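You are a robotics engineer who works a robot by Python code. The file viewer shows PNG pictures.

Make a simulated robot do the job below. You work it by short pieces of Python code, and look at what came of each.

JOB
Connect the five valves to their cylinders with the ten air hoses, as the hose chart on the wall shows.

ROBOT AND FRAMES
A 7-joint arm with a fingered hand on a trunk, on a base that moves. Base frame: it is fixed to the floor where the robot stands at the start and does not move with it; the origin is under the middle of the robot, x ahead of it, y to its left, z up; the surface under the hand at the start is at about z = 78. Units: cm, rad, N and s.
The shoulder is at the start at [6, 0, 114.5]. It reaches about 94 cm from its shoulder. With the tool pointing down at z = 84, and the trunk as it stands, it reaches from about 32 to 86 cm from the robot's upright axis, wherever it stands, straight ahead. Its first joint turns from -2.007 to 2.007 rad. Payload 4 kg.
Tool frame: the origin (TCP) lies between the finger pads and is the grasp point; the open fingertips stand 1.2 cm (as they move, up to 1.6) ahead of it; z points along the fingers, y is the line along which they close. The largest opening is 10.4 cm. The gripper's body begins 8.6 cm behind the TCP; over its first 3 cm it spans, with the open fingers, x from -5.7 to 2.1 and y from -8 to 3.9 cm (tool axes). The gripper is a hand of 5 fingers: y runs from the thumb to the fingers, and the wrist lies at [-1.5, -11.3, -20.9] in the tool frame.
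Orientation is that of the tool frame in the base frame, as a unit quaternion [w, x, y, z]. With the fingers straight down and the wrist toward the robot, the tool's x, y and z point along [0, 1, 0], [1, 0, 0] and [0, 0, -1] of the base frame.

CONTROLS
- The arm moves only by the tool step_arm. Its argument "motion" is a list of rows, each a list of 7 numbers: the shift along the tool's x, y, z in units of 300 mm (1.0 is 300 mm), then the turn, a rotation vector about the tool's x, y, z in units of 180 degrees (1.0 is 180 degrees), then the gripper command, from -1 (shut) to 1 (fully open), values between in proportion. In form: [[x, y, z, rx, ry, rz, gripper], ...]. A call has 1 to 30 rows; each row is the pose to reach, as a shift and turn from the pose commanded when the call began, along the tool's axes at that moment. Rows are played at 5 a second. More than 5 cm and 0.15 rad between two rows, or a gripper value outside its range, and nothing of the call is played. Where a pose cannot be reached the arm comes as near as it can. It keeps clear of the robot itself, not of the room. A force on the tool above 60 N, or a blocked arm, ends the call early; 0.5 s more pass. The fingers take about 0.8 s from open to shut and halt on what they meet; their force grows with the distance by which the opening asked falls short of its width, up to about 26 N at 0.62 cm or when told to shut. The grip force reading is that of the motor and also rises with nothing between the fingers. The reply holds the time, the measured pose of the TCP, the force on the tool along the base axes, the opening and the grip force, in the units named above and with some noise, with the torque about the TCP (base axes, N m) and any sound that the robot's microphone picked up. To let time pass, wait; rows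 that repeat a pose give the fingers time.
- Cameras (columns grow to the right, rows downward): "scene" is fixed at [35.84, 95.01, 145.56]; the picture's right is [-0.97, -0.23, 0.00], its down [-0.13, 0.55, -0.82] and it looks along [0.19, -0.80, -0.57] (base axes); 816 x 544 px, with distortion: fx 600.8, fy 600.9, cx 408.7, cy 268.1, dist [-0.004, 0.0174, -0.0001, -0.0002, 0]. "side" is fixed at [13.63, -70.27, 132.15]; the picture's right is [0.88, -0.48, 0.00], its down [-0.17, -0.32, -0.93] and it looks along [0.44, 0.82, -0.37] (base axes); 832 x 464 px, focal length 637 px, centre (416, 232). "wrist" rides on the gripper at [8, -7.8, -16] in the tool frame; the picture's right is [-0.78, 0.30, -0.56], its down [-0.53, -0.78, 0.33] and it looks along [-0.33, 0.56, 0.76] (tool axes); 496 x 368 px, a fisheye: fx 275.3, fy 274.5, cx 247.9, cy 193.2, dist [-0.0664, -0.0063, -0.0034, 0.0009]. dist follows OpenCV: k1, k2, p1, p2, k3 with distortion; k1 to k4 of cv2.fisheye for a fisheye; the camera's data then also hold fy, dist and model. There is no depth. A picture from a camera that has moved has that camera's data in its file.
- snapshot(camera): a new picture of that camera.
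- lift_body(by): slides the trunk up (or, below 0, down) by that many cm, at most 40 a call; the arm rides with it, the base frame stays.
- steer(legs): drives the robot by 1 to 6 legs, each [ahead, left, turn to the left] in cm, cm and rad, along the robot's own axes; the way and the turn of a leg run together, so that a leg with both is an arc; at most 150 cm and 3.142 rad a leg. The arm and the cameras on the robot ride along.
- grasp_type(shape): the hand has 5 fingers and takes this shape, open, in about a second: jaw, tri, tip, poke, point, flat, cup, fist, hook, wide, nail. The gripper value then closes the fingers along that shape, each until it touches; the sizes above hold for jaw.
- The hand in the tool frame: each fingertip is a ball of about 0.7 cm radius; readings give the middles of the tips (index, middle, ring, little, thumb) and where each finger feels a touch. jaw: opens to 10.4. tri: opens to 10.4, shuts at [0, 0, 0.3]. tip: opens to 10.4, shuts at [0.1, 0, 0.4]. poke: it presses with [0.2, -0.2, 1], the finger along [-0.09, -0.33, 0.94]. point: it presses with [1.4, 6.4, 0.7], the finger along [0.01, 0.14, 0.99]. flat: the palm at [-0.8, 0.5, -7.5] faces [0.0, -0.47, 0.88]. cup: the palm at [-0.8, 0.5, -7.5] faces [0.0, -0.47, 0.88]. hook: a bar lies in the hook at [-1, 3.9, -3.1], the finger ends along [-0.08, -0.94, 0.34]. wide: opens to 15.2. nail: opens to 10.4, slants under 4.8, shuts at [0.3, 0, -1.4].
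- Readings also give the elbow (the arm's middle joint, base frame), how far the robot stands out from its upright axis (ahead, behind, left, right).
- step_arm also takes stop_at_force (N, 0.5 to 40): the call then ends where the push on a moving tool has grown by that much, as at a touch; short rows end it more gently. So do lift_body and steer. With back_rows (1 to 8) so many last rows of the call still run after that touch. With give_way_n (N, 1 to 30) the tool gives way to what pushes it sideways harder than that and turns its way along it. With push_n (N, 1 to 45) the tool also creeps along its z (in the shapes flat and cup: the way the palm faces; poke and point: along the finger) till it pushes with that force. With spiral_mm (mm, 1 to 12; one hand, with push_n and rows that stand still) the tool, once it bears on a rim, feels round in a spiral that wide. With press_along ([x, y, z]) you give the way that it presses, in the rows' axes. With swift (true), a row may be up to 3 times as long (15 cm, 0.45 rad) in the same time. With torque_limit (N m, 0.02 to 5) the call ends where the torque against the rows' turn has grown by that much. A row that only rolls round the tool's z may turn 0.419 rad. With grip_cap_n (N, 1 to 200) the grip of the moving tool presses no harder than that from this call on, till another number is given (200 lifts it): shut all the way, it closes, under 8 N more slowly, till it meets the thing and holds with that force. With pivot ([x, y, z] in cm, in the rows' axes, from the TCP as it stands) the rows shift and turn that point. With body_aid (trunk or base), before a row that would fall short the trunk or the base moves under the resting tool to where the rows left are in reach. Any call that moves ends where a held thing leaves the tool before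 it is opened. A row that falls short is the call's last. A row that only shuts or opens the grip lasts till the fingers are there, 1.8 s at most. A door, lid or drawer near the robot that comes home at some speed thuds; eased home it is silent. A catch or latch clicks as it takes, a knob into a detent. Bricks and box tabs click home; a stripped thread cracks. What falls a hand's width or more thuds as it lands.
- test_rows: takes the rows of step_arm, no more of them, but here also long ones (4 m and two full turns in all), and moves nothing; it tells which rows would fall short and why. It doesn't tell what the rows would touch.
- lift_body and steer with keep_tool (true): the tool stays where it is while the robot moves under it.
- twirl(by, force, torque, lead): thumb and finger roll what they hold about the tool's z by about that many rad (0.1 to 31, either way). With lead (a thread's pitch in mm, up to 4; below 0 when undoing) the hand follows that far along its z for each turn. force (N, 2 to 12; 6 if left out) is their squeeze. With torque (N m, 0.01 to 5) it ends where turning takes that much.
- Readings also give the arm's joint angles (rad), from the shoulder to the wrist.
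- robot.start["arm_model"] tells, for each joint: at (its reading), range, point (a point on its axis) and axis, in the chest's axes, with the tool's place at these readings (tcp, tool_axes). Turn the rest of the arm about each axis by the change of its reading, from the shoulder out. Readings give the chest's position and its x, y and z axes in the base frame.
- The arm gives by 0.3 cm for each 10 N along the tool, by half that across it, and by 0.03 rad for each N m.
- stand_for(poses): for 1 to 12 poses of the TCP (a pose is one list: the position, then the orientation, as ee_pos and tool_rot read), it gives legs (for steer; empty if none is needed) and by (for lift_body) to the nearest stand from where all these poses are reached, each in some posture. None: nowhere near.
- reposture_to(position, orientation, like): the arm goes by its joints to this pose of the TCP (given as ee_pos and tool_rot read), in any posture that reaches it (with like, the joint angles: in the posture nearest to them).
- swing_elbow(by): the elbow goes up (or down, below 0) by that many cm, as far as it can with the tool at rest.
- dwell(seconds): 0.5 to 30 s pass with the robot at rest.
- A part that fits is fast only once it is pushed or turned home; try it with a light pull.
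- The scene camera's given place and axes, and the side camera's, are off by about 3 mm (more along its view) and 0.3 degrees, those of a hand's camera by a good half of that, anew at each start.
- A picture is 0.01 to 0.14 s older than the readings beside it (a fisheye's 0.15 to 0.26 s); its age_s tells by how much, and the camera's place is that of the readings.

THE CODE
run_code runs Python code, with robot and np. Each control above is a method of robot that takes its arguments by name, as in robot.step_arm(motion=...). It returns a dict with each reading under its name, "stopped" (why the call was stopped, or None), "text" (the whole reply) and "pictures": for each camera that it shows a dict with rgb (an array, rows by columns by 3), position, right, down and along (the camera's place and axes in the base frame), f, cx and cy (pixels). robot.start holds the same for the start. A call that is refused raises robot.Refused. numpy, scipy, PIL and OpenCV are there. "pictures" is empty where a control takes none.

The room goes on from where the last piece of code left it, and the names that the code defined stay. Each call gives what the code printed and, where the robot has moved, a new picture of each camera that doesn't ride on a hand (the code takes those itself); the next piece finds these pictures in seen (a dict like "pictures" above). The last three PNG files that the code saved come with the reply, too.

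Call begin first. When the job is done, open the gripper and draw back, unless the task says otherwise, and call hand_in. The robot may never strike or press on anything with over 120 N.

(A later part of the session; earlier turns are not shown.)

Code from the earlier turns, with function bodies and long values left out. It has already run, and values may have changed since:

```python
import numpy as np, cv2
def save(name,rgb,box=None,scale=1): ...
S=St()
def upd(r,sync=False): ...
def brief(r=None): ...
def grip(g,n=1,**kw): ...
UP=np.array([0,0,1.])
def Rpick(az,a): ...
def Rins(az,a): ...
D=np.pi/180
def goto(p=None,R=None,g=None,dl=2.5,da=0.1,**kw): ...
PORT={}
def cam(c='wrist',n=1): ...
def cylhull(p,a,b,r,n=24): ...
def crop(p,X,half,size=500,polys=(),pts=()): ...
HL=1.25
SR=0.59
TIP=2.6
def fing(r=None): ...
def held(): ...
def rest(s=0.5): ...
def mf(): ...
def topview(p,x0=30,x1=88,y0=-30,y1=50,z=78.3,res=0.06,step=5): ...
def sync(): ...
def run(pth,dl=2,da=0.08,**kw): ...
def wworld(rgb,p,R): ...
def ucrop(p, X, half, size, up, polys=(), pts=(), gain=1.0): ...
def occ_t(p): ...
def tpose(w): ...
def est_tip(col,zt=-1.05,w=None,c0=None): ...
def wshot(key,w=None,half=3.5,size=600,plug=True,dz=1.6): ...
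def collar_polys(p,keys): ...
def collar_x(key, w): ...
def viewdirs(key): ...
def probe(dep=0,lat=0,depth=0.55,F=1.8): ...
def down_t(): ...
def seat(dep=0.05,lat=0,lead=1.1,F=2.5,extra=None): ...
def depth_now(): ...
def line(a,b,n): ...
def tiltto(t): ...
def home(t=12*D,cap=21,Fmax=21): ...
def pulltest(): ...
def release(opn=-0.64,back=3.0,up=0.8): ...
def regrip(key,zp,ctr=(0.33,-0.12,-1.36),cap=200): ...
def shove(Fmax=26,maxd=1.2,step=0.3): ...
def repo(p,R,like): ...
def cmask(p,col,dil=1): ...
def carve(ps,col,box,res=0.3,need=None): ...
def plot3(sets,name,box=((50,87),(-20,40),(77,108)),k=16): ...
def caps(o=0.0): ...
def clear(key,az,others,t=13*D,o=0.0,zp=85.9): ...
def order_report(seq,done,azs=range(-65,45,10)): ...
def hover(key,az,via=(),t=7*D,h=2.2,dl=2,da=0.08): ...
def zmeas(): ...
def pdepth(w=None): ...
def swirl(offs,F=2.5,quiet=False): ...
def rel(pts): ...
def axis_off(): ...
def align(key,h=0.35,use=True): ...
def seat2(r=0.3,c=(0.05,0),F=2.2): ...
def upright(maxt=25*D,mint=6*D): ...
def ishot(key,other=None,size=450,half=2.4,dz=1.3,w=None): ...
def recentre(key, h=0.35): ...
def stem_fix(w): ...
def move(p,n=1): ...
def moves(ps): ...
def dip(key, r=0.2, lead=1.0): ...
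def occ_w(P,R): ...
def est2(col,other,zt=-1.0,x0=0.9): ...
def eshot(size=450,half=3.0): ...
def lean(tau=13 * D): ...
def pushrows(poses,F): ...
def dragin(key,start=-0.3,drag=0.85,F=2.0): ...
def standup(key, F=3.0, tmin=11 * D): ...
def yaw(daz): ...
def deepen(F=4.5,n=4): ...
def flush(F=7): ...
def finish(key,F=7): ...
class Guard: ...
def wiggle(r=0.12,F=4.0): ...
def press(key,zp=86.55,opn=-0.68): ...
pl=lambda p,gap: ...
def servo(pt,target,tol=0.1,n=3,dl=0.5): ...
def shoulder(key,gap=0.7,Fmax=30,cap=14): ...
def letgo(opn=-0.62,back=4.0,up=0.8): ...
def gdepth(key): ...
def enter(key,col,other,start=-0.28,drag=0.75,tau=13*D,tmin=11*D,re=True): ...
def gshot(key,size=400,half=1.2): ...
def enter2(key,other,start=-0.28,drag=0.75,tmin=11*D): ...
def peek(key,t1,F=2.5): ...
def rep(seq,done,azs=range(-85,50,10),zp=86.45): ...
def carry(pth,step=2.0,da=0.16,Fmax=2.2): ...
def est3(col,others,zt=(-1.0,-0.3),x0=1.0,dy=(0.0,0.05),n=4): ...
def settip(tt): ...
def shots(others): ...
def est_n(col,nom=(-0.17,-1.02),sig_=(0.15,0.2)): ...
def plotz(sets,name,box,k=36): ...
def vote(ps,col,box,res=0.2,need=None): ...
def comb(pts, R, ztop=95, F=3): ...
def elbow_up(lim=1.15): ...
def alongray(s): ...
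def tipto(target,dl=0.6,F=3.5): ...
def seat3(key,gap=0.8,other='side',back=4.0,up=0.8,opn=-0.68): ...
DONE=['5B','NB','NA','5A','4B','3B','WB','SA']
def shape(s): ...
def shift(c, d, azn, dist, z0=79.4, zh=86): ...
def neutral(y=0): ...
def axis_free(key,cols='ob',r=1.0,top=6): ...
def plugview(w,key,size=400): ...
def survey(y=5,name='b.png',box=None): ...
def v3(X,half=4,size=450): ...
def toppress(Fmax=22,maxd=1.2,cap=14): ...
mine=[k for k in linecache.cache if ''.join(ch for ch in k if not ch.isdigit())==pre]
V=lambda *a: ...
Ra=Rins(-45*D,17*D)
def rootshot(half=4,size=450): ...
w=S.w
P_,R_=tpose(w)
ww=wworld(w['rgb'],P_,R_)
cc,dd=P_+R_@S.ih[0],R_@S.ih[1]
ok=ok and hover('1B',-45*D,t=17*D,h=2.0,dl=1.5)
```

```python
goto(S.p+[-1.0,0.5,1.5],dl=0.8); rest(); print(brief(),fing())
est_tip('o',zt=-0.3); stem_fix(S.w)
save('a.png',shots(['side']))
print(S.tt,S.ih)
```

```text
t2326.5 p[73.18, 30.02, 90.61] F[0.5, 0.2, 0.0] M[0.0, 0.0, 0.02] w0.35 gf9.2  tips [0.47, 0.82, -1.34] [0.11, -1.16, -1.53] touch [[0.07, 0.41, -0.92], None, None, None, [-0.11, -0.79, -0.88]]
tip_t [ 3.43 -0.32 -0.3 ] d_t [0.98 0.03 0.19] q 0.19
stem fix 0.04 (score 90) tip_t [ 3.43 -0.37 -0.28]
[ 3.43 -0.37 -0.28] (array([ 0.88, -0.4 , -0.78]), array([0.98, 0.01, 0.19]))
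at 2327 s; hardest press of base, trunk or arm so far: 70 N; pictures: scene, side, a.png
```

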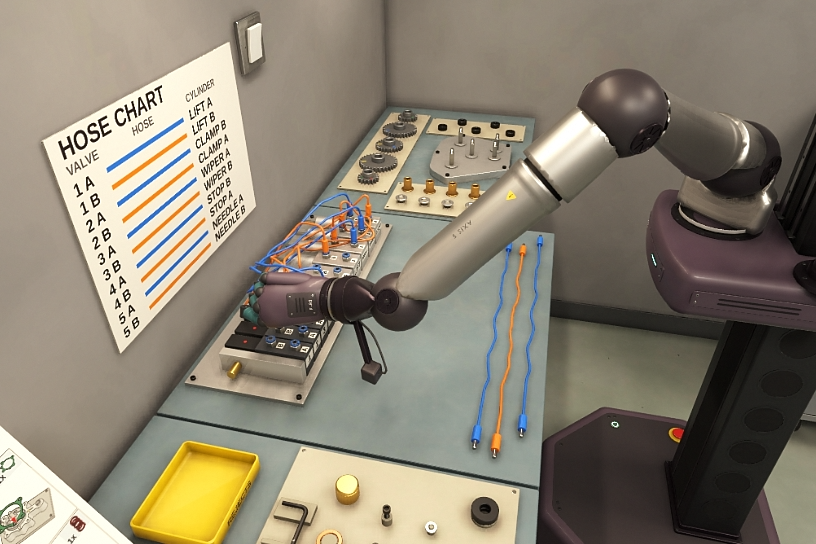

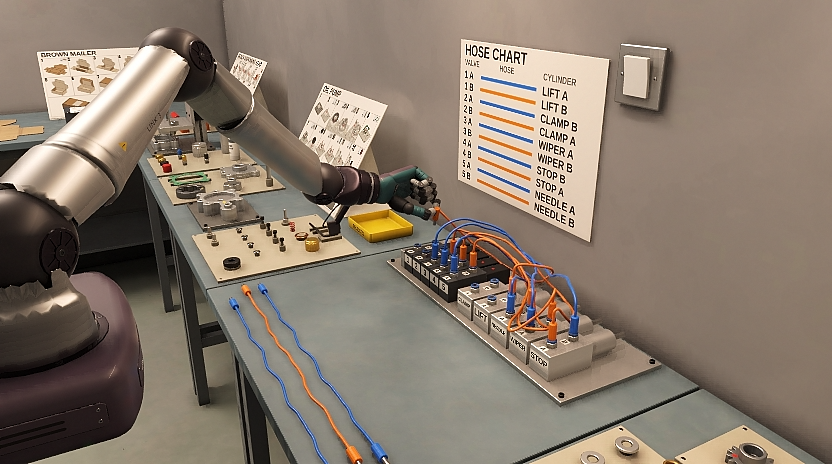

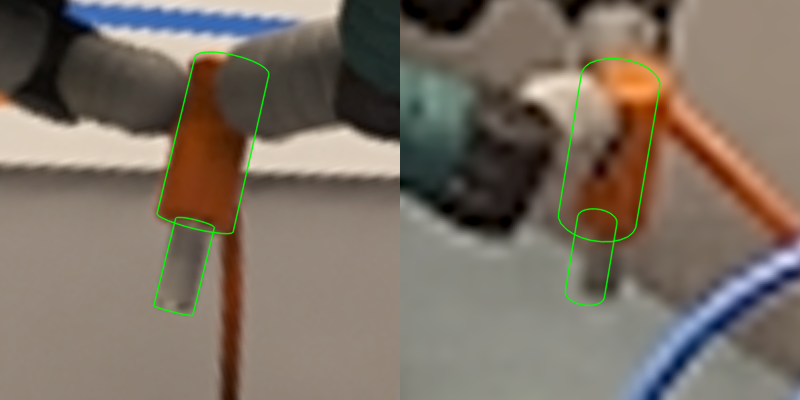

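```python
import dis,io
print(len(mine),mine[:3])
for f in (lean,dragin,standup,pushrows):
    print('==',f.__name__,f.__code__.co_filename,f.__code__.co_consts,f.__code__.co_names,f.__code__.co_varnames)
def pseudo(f):
    out=[];ln=None
    for i in dis.get_instructions(f):
        if i.opname in('CACHE','RESUME','PUSH_NULL','PRECALL','KW_NAMES','POP_TOP'): continue
        out.append(i.argrepr.replace('NULL + ','').replace('NULL|self + ','') if i.opname.startswith(('LOAD','BINARY_OP','COMPARE')) else ('=>'+i.argrepr+';' if i.opname.startswith('STORE') else {'CALL':'()','BINARY_SUBSCR':'[]','UNARY_NEGATIVE':'neg'}.get(i.opname,'<'+i.opname[:8].lower()+'>')))
    return ' '.join(out)
for f in (lean,dragin,standup): print('==',f.__name__,pseudo(f))
```

```text
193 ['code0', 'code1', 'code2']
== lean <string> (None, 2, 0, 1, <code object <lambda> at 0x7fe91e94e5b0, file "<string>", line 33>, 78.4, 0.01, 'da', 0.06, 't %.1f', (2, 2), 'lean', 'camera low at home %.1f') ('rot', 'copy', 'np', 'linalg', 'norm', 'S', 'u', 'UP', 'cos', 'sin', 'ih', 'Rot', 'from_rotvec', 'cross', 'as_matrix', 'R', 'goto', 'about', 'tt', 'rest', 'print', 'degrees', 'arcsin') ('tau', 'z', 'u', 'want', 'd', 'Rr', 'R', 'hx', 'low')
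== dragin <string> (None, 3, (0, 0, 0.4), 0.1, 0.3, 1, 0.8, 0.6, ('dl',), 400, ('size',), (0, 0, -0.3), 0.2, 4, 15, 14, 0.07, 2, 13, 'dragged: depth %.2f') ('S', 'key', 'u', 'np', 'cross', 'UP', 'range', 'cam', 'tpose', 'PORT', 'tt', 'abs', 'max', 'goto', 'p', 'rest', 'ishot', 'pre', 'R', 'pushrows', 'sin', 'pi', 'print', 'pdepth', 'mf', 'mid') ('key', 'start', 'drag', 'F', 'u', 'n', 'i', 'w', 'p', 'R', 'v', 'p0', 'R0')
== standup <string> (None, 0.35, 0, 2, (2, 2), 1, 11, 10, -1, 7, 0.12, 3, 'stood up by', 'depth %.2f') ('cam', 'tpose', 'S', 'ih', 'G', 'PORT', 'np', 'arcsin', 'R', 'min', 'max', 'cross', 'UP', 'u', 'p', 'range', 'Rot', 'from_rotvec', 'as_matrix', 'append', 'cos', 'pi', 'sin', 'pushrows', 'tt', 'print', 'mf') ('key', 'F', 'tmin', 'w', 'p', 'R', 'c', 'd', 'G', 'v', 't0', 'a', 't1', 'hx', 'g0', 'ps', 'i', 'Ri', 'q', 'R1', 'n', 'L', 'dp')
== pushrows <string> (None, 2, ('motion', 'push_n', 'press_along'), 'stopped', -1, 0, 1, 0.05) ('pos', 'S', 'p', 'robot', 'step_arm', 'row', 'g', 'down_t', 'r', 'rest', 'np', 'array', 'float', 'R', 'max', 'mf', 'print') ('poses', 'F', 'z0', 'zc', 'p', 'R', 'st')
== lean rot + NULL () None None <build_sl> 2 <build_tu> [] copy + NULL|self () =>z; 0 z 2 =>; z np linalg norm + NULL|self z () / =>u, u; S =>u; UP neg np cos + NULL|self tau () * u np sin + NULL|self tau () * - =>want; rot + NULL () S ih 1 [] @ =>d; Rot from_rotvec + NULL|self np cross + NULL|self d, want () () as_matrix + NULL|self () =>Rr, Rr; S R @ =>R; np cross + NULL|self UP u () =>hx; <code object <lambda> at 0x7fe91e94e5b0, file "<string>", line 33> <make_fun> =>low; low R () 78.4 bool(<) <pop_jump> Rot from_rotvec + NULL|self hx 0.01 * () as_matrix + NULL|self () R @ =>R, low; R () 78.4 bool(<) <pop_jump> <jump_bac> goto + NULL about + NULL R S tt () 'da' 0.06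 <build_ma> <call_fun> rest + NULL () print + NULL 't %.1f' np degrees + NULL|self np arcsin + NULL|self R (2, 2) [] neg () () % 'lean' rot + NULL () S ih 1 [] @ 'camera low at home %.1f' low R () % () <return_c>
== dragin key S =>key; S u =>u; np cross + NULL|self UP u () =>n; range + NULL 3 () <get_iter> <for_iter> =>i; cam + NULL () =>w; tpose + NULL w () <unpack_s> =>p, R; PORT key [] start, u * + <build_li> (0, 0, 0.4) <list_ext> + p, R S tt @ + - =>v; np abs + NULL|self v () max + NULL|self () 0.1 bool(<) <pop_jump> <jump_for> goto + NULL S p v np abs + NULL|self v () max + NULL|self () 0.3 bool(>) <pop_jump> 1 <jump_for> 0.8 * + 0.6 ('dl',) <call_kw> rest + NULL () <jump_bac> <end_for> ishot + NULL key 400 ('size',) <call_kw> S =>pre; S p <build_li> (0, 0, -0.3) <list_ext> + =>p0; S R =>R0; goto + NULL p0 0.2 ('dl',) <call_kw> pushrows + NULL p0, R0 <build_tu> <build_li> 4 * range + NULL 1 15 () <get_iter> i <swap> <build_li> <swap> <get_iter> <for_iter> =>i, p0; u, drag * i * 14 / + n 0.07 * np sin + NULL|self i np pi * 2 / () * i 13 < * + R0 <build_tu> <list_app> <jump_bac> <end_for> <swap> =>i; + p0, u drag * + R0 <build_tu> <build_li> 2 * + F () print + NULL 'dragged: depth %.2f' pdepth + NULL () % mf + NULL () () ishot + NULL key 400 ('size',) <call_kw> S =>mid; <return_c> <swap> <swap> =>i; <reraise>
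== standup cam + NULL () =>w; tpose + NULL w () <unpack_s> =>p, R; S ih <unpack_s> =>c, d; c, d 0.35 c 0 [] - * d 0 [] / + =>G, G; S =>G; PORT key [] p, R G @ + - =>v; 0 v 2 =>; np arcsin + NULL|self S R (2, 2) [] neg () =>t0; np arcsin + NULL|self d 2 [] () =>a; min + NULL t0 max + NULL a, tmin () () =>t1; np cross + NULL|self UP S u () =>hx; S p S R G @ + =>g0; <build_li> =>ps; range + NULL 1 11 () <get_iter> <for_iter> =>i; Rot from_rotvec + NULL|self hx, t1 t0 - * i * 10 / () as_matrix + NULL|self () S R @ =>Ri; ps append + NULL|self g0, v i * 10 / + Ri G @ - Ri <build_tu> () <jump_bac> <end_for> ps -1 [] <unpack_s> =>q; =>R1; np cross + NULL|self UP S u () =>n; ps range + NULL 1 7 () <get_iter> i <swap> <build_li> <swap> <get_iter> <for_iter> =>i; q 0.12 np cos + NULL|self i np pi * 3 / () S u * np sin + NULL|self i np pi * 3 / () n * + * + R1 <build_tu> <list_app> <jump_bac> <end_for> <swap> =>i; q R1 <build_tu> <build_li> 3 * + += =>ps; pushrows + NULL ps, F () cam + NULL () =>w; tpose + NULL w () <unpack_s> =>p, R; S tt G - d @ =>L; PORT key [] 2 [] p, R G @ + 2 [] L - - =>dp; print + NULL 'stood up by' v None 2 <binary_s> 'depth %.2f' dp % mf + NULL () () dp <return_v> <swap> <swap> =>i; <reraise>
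at 2327 s; hardest press of base, trunk or arm so far: 70 N; pictures: none, as the robot has not moved
```

```python
def setplug(tt,G):
    S.tt=np.array(tt,float); G=np.array(G,float); d_=(S.tt-G)/np.linalg.norm(S.tt-G); S.ih=(S.tt-TIP*d_,d_)
alongray(0.25); setplug(S.tt,(0.35,-0.27,-0.68)); print(S.tt,S.ih)
lean(12*D); P=PORT['1B']; tipto(P+[0,0,1.5],dl=0.6); print(fing())
t0=S.tt.copy(); est_tip('o',zt=t0[2]); stem_fix(S.w); print(S.tt-t0); setplug(S.tt,(0.35,-0.27,-0.68))
save('a.png',shots(['side','scene']))
```

```text
tip [ 3.37 -0.27 -0.06]
[ 3.37 -0.27 -0.06] (array([ 0.82, -0.27, -0.58]), array([0.98, 0.  , 0.2 ]))
t 23.5 lean [-0.15  0.15 -0.98] camera low at home 82.8
tip at [72.57 30.92 85.52] [0.49, 0.33, -0.25] 0.36
tips [0.47, 0.82, -1.34] [0.11, -1.16, -1.53] touch [[0.01, 0.39, -0.72], None, None, None, [-0.13, -0.68, -1.0]]
tip_t [ 3.31 -0.34 -0.06] d_t [0.97 0.   0.24] q 0.16
stem fix 0.04 (score 99) tip_t [ 3.31 -0.39 -0.04]
[-0.06 -0.13  0.02]
at 2330 s; hardest press of base, trunk or arm so far: 70 N; pictures: scene, side, a.png
```

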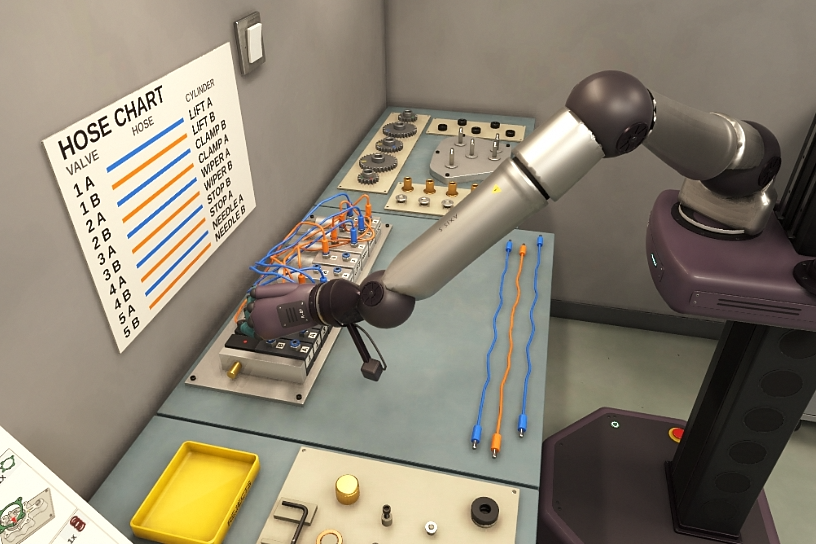

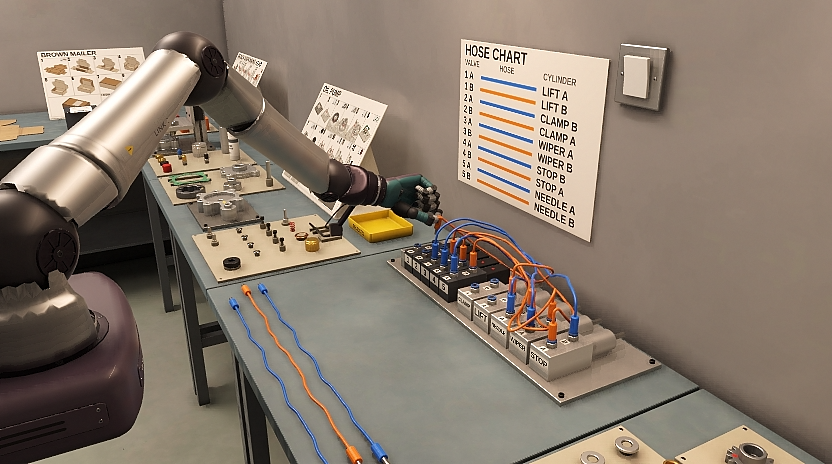

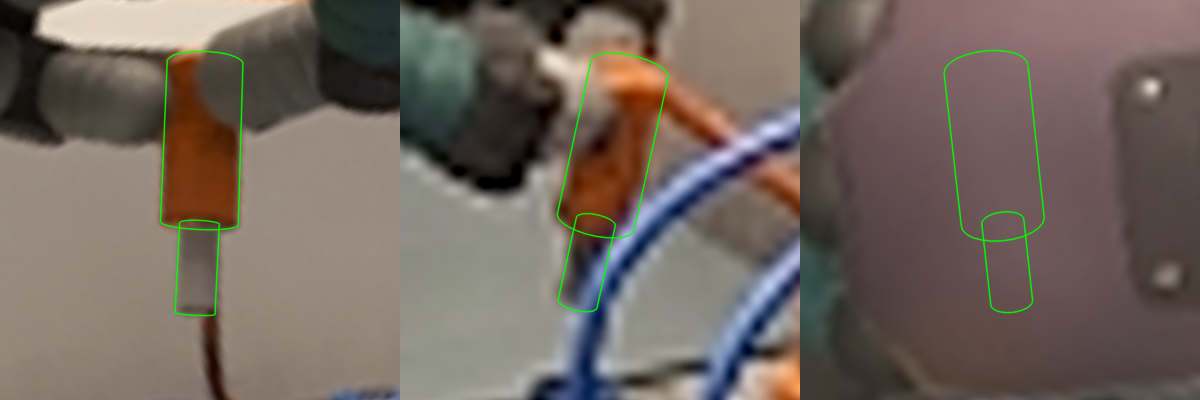

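```python
dp=enter2('1B','side',start=-0.28,drag=0.72,tmin=15*D); print(brief())
```

```text
dragged: depth 0.25 [-0.46, 0.54, 2.75]
stood up by [-0.91  0.56] depth 0.44 [-0.28, 0.87, 2.32]
off axis [ 0.06 -0.  ]
wiggled [0.33, 1.69, 2.78] z 86.59
depth 0.68 tips [0.53, 0.8, -1.27] [0.13, -1.08, -1.56] touch [[0.53, 0.41, -0.85], None, None, None, [-0.2, -0.56, -0.77]] [-0.862, 1.288, -0.346, 1.087, -1.751, 0.721, 1.082]
t2345.1 p[73.44, 30.72, 86.59] F[1.6, 0.5, 2.3] M[0.07, 0.03, -0.02] w0.37 gf10.1
at 2345 s; hardest press of base, trunk or arm so far: 70 N; pictures: scene, side, a.png
```

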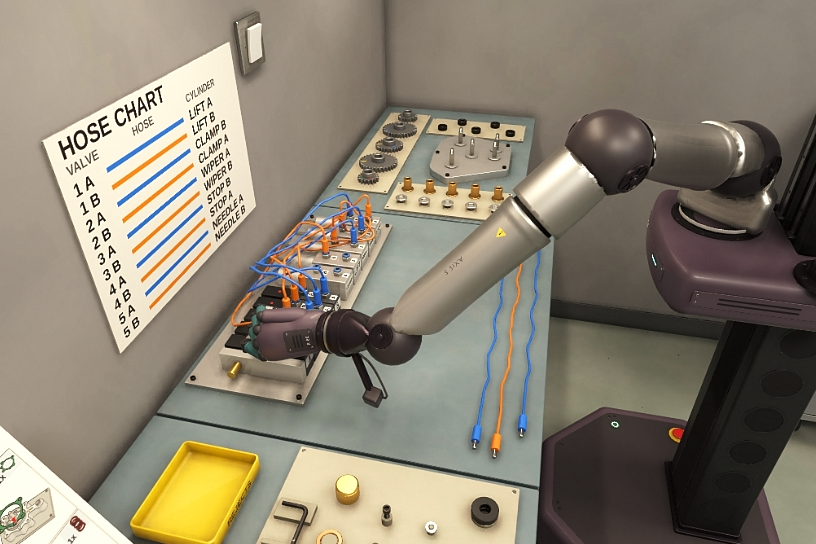

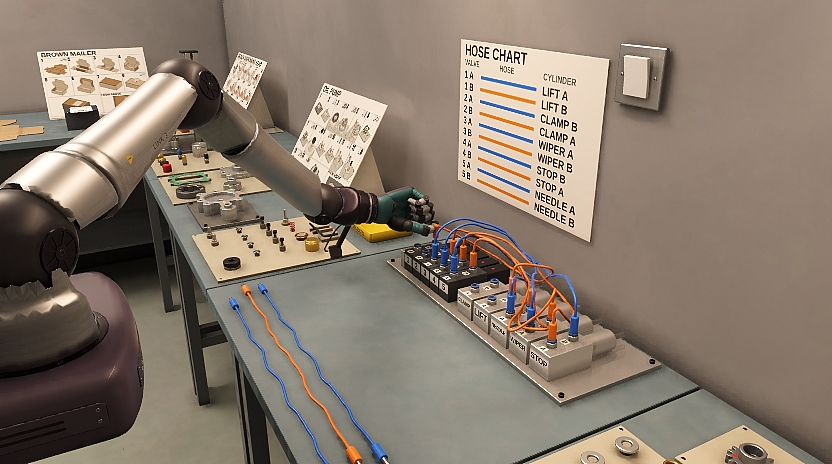

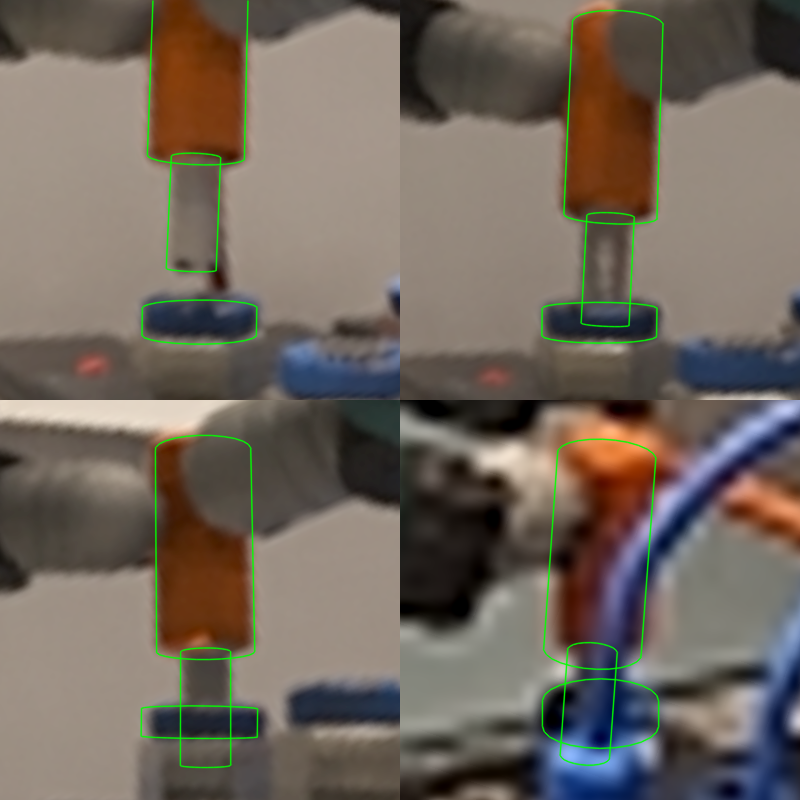

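```python
sn=seat3('1B',gap=0.72,other='side',back=4.0,up=1.0)
```

```text
left [ 0.1   0.06 -0.02]
t2354.3 p[73.84, 30.02, 88.17] F[-0.1, 0.4, 0.9] M[0.0, 0.03, 0.0] w0.00 gf14.4  [0.06, 0.16, 0.94] tips [0.46, 0.22, -1.36] [0.3, -0.87, -1.52] touch None
 push 0.00 [0.26, 0.35, 3.33] [] w 0.0
 push 0.26 [0.46, 0.0, 5.56] [] w 0.0
 push 0.25 [0.65, -0.05, 7.53] [] w 0.0
 push 0.43 [0.92, 0.44, 10.19] [] w 0.0
 push 0.77 [0.77, 0.4, 9.04] ['heard: snap'] w 0.0
tips [0.45, 0.2, -1.36] [0.24, -0.74, -1.46] touch None
SNAP
released t2365.2 p[71.14, 33.08, 88.6] F[-0.6, 0.1, 0.0] M[0.01, 0.0, 0.02] w1.74 gf0.1
at 2365 s; hardest press of base, trunk or arm so far: 70 N; pictures: scene, side, a.png
```

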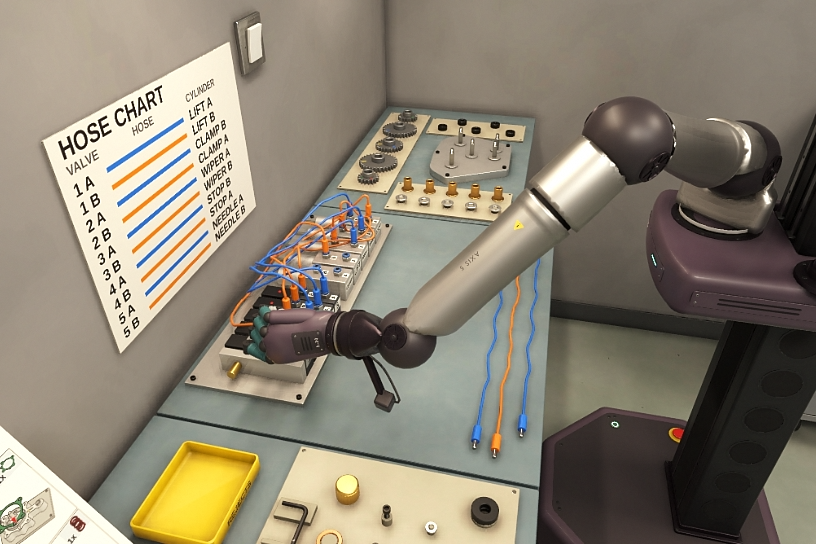

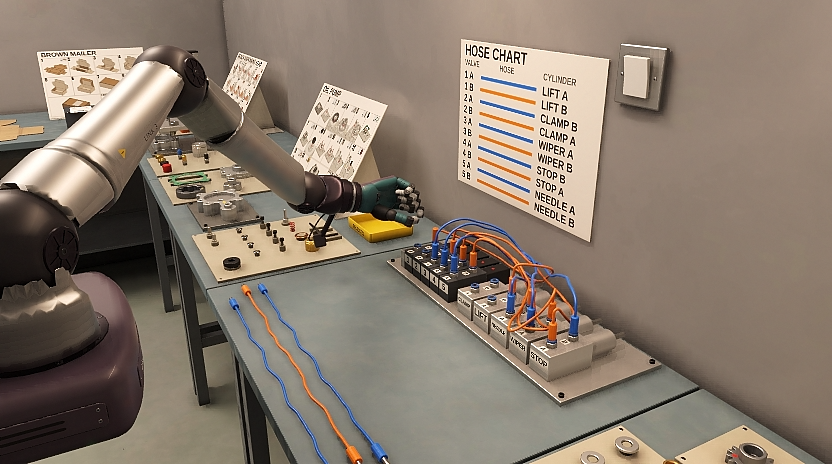

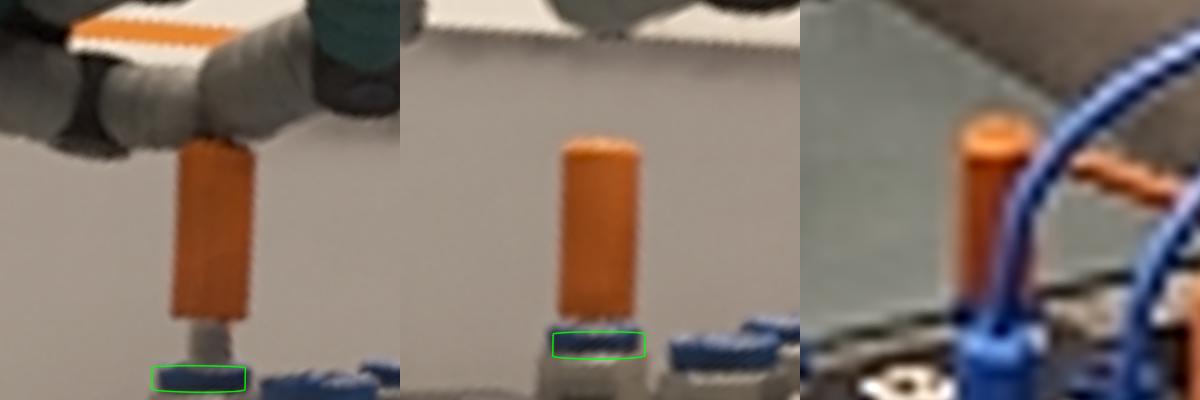

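```python
w=cam(n=3); a=np.hstack([plugview(w,'1B',450)])
run([(V(66,34,93),Rins(-35*D,18*D)),(V(64,32,97),Rins(-20*D,25*D))]); elbow_up(1.0); rest(); w=cam(n=3)
save('a.png',np.hstack([a,ucrop(w,P+[1,-1,2],5,450,UP)[0],crop(cam('scene',3),P+[3,-2,1],7,450)])); print(S.r['joint angles'])
```

```text
elbow [21.73, 16.97, 133.65] [-0.827, 0.731, -0.241, 1.716, -2.66, 0.517, 1.667]
[-0.827, 0.731, -0.239, 1.716, -2.66, 0.515, 1.667]
at 2368 s; hardest press of base, trunk or arm so far: 70 N; pictures: scene, side, a.png
```

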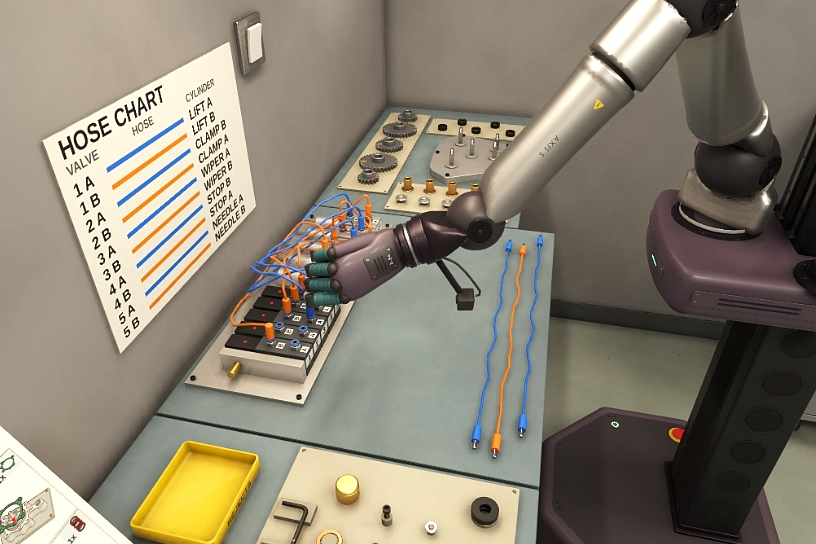

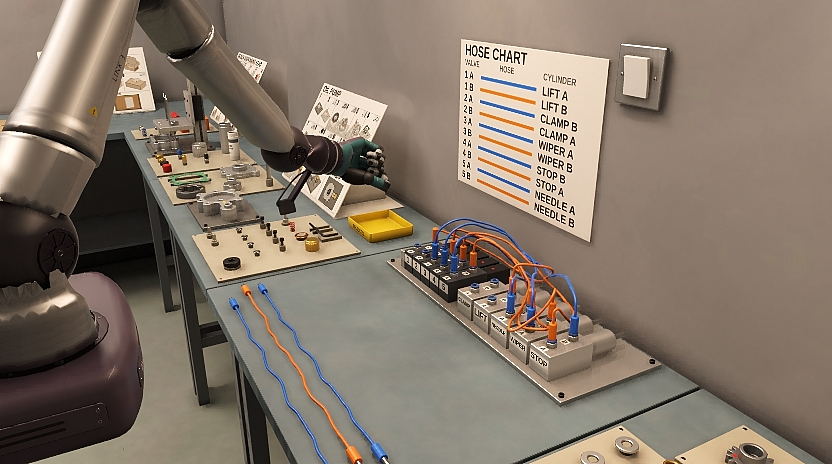

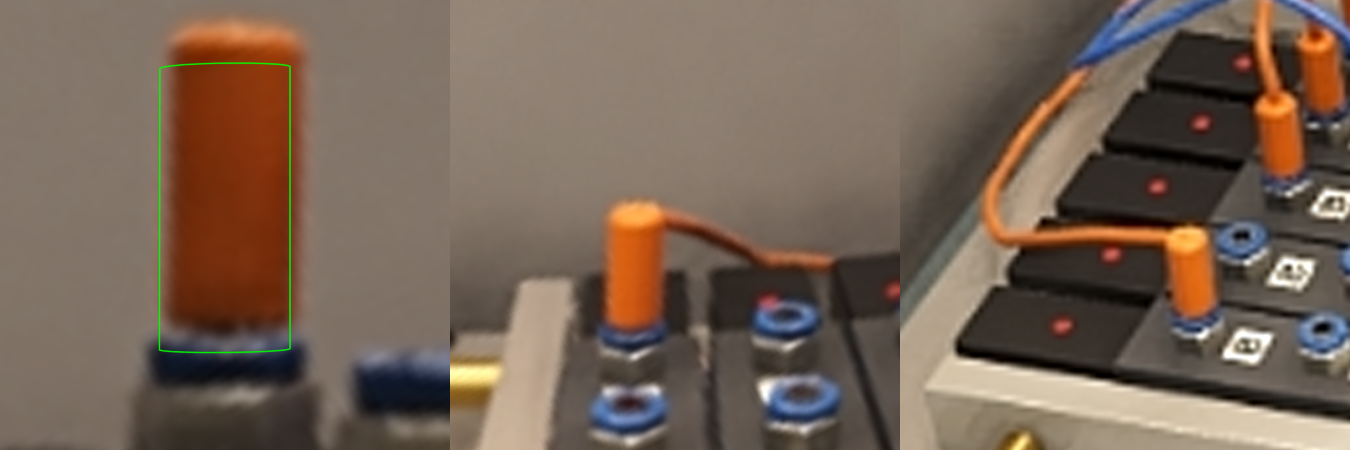

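```python
run([(V(58,26,104),S.R)]); neutral(22); shape('tip'); grip(-0.68,3); print(S.r['fingertips'])
Rv=Rpick(140*D,0); PT=V(0.07,-0.08,0.33); P=PORT['1B']
ok=run([(V(64,28,102),Rpick(120*D,0)),(P+[0,0,10]-Rv@PT,Rv)]); elbow_up(); sync(); servo(PT,P+[0,0,7.5])
goto(S.p+[0,0,-3.7],dl=0.4,stop_at_force=3); rest(); print(servo(PT,P+[0,0,3.75]),brief(),mf(),S.r['joint angles']); save('a.png',v3(P+[0,0,2.7]))
```

```text
reposture t2374.6 p[53.01, 22.01, 107.06] F[0.3, 0.4, -0.1] M[-0.02, -0.03, -0.03] w1.74 gf0.0  [-0.759, 0.258, -0.284, 1.71, -0.379, 0.642, 0.747] [12.67, 6.44, 141.34]
[[0.0, 1.45, 0.41], [-0.86, -0.43, -4.72], [-2.52, -0.73, -5.44], [-3.59, -0.9, -6.25], [-0.04, -1.66, 0.33]]
elbow [35.89, 6.22, 124.16] [-0.202, 1.065, 0.363, 0.803, 0.03, 0.742, -0.602]
[ 0.08 -0.07  0.09] t2392.9 p[72.67, 31.15, 88.04] F[0.1, -0.2, 0.8] M[-0.04, 0.03, 0.01] w1.70 gf0.0  [0.32, 0.04, 0.07] [-0.195, 1.154, 0.37, 0.831, 0.03, 0.634, -0.641]
at 2393 s; hardest press of base, trunk or arm so far: 70 N; pictures: scene, side, a.png
```

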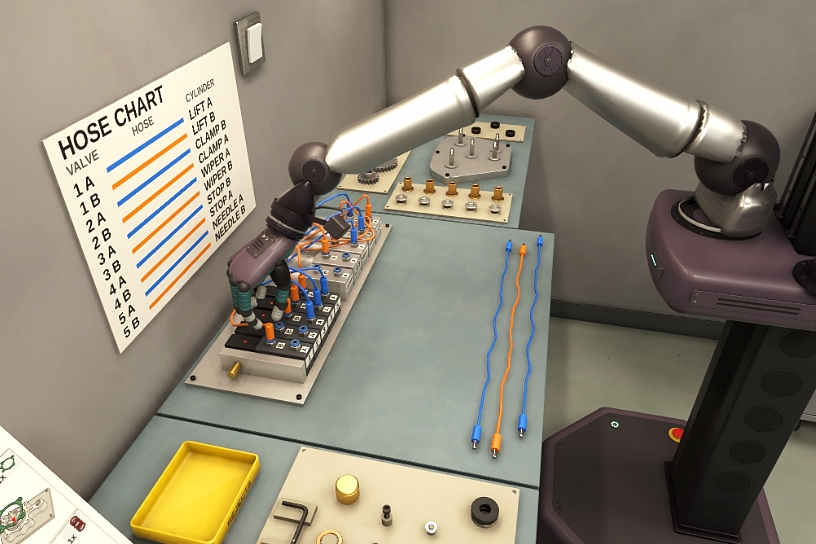

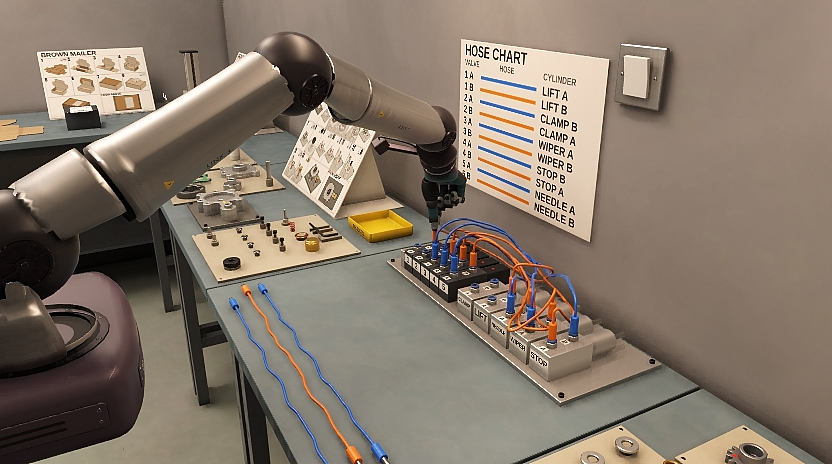

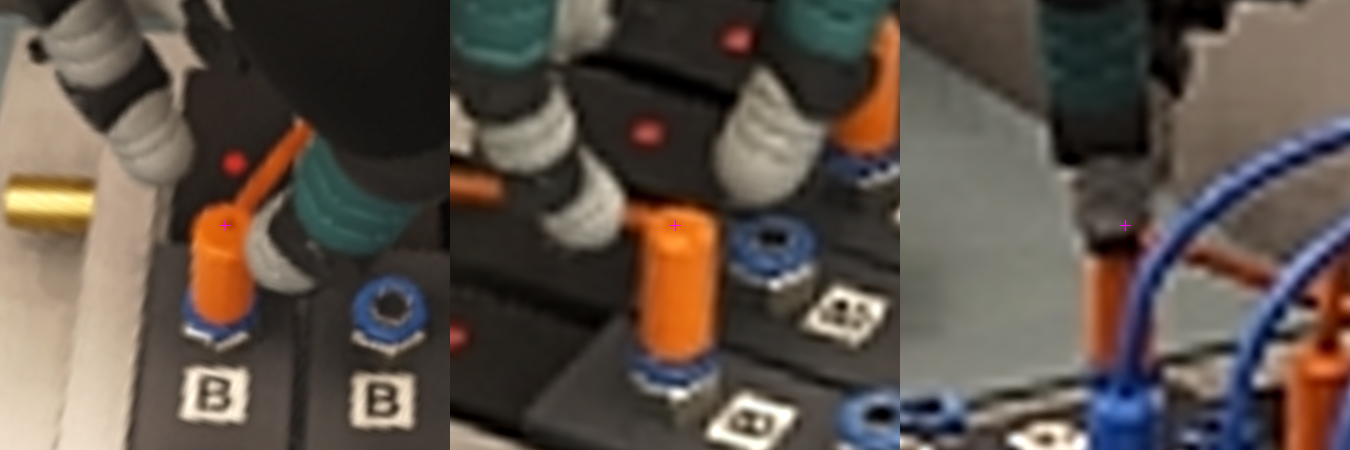

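```python
toppress(Fmax=14,maxd=1.1); move(S.p+[0,0,mf()[2]*0.03+0.5],2); grip(-0.68,3); rest(); sync()
print(servo(PT,P+[0,0,1.9]),brief(),mf()); a=v3(P+[0,0,2.7],size=400)
r=robot.twirl(by=1.5,force=4,torque=0.04); upd(r); sync(); print(r['text'][:200].replace('\n',' | ')); print({k:r[k] for k in r if k not in('text','pictures','chest axes','fingertips','joint angles')})
save('a.png',np.vstack([a,v3(P+[0,0,2.7],size=400)]))
```

```text
t2395.1 p[72.67, 31.16, 88.04] F[0.4, -0.2, -0.5] M[0.03, 0.01, -0.02] w0.00 gf14.0  [-0.39, -0.02, -0.1] tips [0.19, 0.24, 0.35] [-0.14, -0.75, 0.4] touch None
 push 0.01 [0.16, -0.02, 0.33] [] w 0.0
 push 0.26 [-0.72, -0.2, 2.96] [] w 0.0
 push 0.11 [-0.52, 0.36, 3.8] [] w 0.0
 push 0.13 [0.35, 0.82, 6.6] [] w 0.0
 push 0.20 [-0.79, 0.51, 7.98] [] w 0.0
 push 0.24 [-0.58, 0.79, 11.07] [] w 0.0
 push 0.25 [-0.05, 0.48, 12.54] [] w 0.0
 push 0.31 [-1.69, 0.45, 15.64] [] w 0.0
tips [0.1, 0.01, 0.23] [-0.44, -0.71, 0.33] touch [None, None, None, None, [-0.27, -0.51, 0.65]]
[ 0.01 -0.03  0.01] t2410.3 p[72.71, 31.13, 86.32] F[0.0, 0.1, -0.2] M[0.0, -0.02, -0.02] w1.91 gf0.1  [0.14, -0.3, 0.32]
t: 2468.7 | ee_pos: [73.27, 31.23, 86.35] | tool_rot: [0.001, 0.225, 0.974, 0.003] | wrist_force: [0.1, -0.3, -0.2] | moment: [0.04, -0.02, -0.02] | width: 3.16 | gripper_force: 0.1 | shape: tip | fingertips: [[-0.01
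{'stopped': 'it turns too hard, or the strokes slip, at about 0.04 N m', 't': 2468.7, 'ee_pos': [73.27, 31.23, 86.35], 'tool_rot': [0.001, 0.225, 0.974, 0.003], 'wrist_force': [0.1, -0.3, -0.2], 'moment': [0.04, -0.02, -0.02], 'width': 3.16, 'gripper_force': 0.1, 'shape': 'tip', 'elbow': [39.29, 4.99, 116.87], 'trunk travel left (down, up)': [-65.5, 33.5], 'robot x, y, heading': [0.25, -0.22, 0.002], 'stands out': [79.8, 27.6, 36.1, 27.6], 'chest position': [0.14, 0.25, 107.46], 'hardest press of base, trunk or arm so far': '70 N', 'stops so far': 1, 'fingers rolled': 1.501, 'strokes': 5}
at 2469 s; hardest press of base, trunk or arm so far: 70 N; pictures: scene, side, a.png
```

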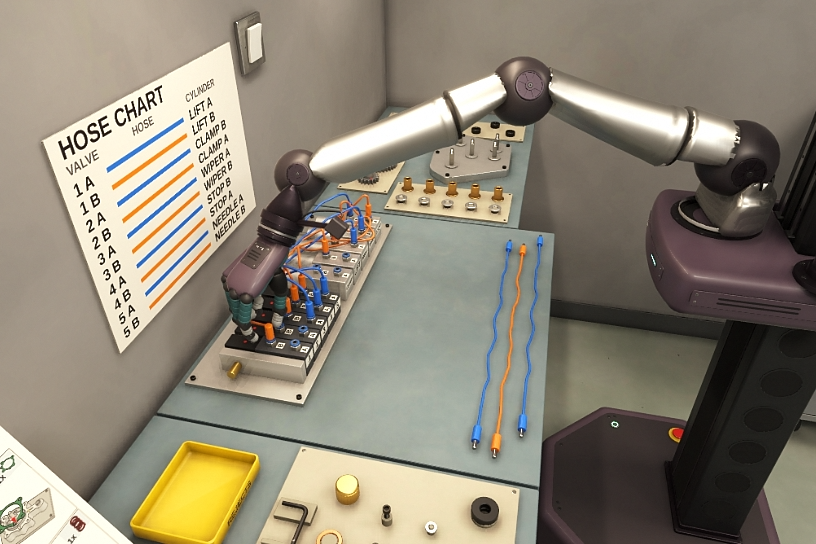

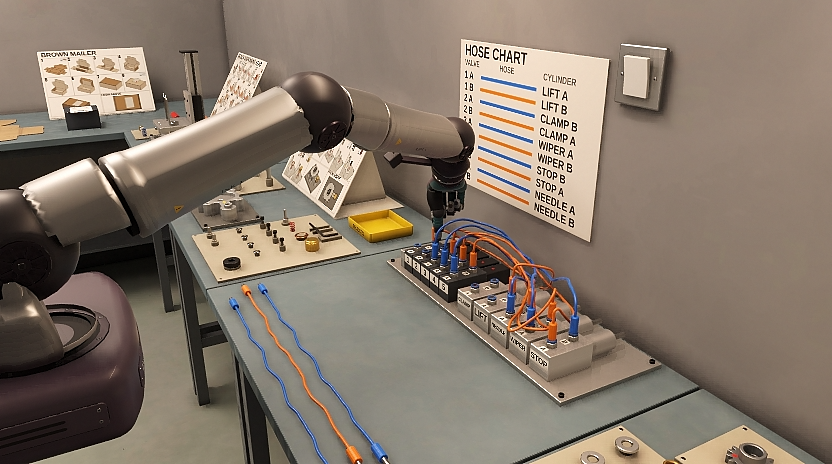

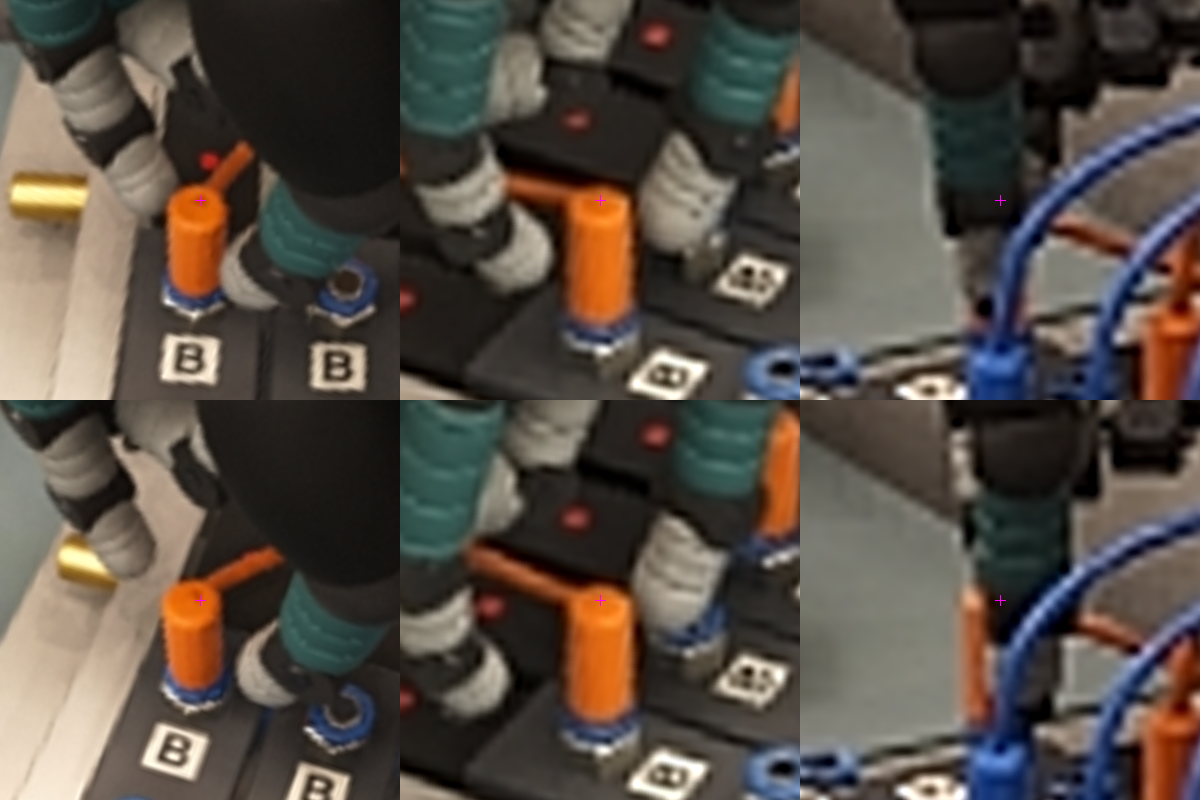

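```python
S.g=-0.4
goto(S.p+[0,0,12],dl=1.0,stop_at_force=4); elbow_up(); run([(V(58,26,105),Rpick(110*D,0))]); shape('nail'); print(DONE)
for seq in (['CB','2A','CA','2B','LA','1A'],['LA','1A','CA','2B','CB','2A'],['CB','CA','2B','2A','LA','1A'],['CA','2B','LA','1A','CB','2A'],['CA','2B','CB','2A','LA','1A']):
    rep(seq,DONE)
save('a.png',topview(cam('scene',3)))
```

```text
elbow [36.95, 6.89, 122.42] [-0.218, 1.134, 0.346, 0.546, 0.175, 1.023, -0.881]
['5B', 'NB', 'NA', '5A', '4B', '3B', 'WB', 'SA', 'SB', '4A', 'WA', '3A', 'LB', '1B']
        -85   -75   -65   -55   -45   -35   -25   -15    -5     5    15    25    35    45
CB      0.2   0.2   0.0  -0.1   0.0   0.1   0.4   0.6   0.3  -0.0  -0.4  -0.5  -9.0  -9.0
2A     -0.6  -0.7  -0.3   0.3   0.7   0.6   0.1  -0.5  -0.9  -0.9  -0.9  -0.8  -0.5  -0.4
CA     -0.3   0.2   0.0  -0.1   0.0   0.2   0.4   0.7   1.4   2.1   2.2   1.9   1.6   1.2
2B     -0.8  -0.8  -0.7  -0.6  -0.1  -0.5  -0.8  -0.8  -0.9  -0.9  -0.9  -0.8  -9.0  -9.0
LA     -0.3  -0.1  -0.0  -0.3  -0.5  -0.7  -0.7  -0.4   0.1  -0.0  -0.4  -0.5  -0.7  -0.6
1A     -0.3   0.2   0.7   1.3   1.1   0.6   0.1  -0.5  -0.9  -0.9  -0.9  -0.8  -0.5  -0.4
        -85   -75   -65   -55   -45   -35   -25   -15    -5     5    15    25    35    45
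LA     -0.3   0.2   0.7   1.3   1.7   1.6   1.1   0.6   0.3  -0.0  -0.4  -0.5  -0.7  -0.6
1A     -0.3   0.2   0.7   1.3   1.7   2.1   2.3   2.3   2.0   1.6   0.6  -0.2  -0.5  -0.4
CA      0.3   0.2   0.0  -0.1   0.0   0.2   0.4   0.6   0.3  -0.0  -0.4  -0.5  -0.7  -0.6
2B     -0.7  -0.3   0.2   0.5   0.1  -0.5  -0.8  -0.8  -0.9  -0.9  -0.9  -0.8  -9.0  -9.0
CB     -0.8  -0.8  -0.7  -0.6  -0.1   0.1   0.4  -0.2  -0.6  -0.6  -0.4  -0.5  -9.0  -9.0
2A     -0.6  -0.7  -0.3   0.3   0.1  -0.5  -0.8  -0.8  -0.9  -0.9  -0.9  -0.8  -0.5  -0.4
        -85   -75   -65   -55   -45   -35   -25   -15    -5     5    15    25    35    45
CB      0.2   0.2   0.0  -0.1   0.0   0.1   0.4   0.6   0.3  -0.0  -0.4  -0.5  -9.0  -9.0
CA     -0.3   0.2   0.0  -0.1   0.0   0.2   0.4   0.7   1.4   2.1   2.2   1.9   1.6   1.2
2B      1.2   1.1   0.8   0.5   0.1  -0.5  -0.8  -0.8  -0.9  -0.9  -0.9  -0.8  -9.0  -9.0
2A     -0.6  -0.7  -0.3   0.3   0.7   0.6   0.1  -0.5  -0.9  -0.9  -0.9  -0.8  -0.5  -0.4
LA     -0.3  -0.1  -0.0  -0.3  -0.5  -0.7  -0.7  -0.4   0.1  -0.0  -0.4  -0.5  -0.7  -0.6
1A     -0.3   0.2   0.7   1.3   1.1   0.6   0.1  -0.5  -0.9  -0.9  -0.9  -0.8  -0.5  -0.4
        -85   -75   -65   -55   -45   -35   -25   -15    -5     5    15    25    35    45
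CA      0.3   0.2   0.0  -0.1   0.0   0.2   0.4   0.7   1.4   2.1   2.2   1.9   1.6   1.2
2B      1.2   1.1   0.8   0.5   0.1  -0.5  -0.8  -0.8  -0.9  -0.9  -0.9  -0.8  -9.0  -9.0
LA     -0.3   0.2   0.1  -0.3  -0.5  -0.7  -0.7  -0.4   0.1  -0.0  -0.4  -0.5  -0.7  -0.6
1A     -0.3   0.2   0.7   1.3   1.7   2.1   2.3   2.3   2.0   1.6   0.6  -0.2  -0.5  -0.4
CB     -0.8  -0.8  -0.7  -0.6  -0.1   0.1   0.4  -0.2  -0.6  -0.6  -0.4  -0.5  -9.0  -9.0
2A     -0.6  -0.7  -0.3   0.3   0.1  -0.5  -0.8  -0.8  -0.9  -0.9  -0.9  -0.8  -0.5  -0.4
        -85   -75   -65   -55   -45   -35   -25   -15    -5     5    15    25    35    45
CA      0.3   0.2   0.0  -0.1   0.0   0.2   0.4   0.7   1.4   2.1   2.2   1.9   1.6   1.2
2B      1.2   1.1   0.8   0.5   0.1  -0.5  -0.8  -0.8  -0.9  -0.9  -0.9  -0.8  -9.0  -9.0
CB     -0.8  -0.8  -0.7  -0.6  -0.1   0.1   0.4   0.6   0.3  -0.0  -0.4  -0.5  -9.0  -9.0
2A     -0.6  -0.7  -0.3   0.3   0.7   0.6   0.1  -0.5  -0.9  -0.9  -0.9  -0.8  -0.5  -0.4
LA     -0.3  -0.1  -0.0  -0.3  -0.5  -0.7  -0.7  -0.4   0.1  -0.0  -0.4  -0.5  -0.7  -0.6
1A     -0.3   0.2   0.7   1.3   1.1   0.6   0.1  -0.5  -0.9  -0.9  -0.9  -0.8  -0.5  -0.4
at 2482 s; hardest press of base, trunk or arm so far: 70 N; pictures: scene, side, a.png
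```

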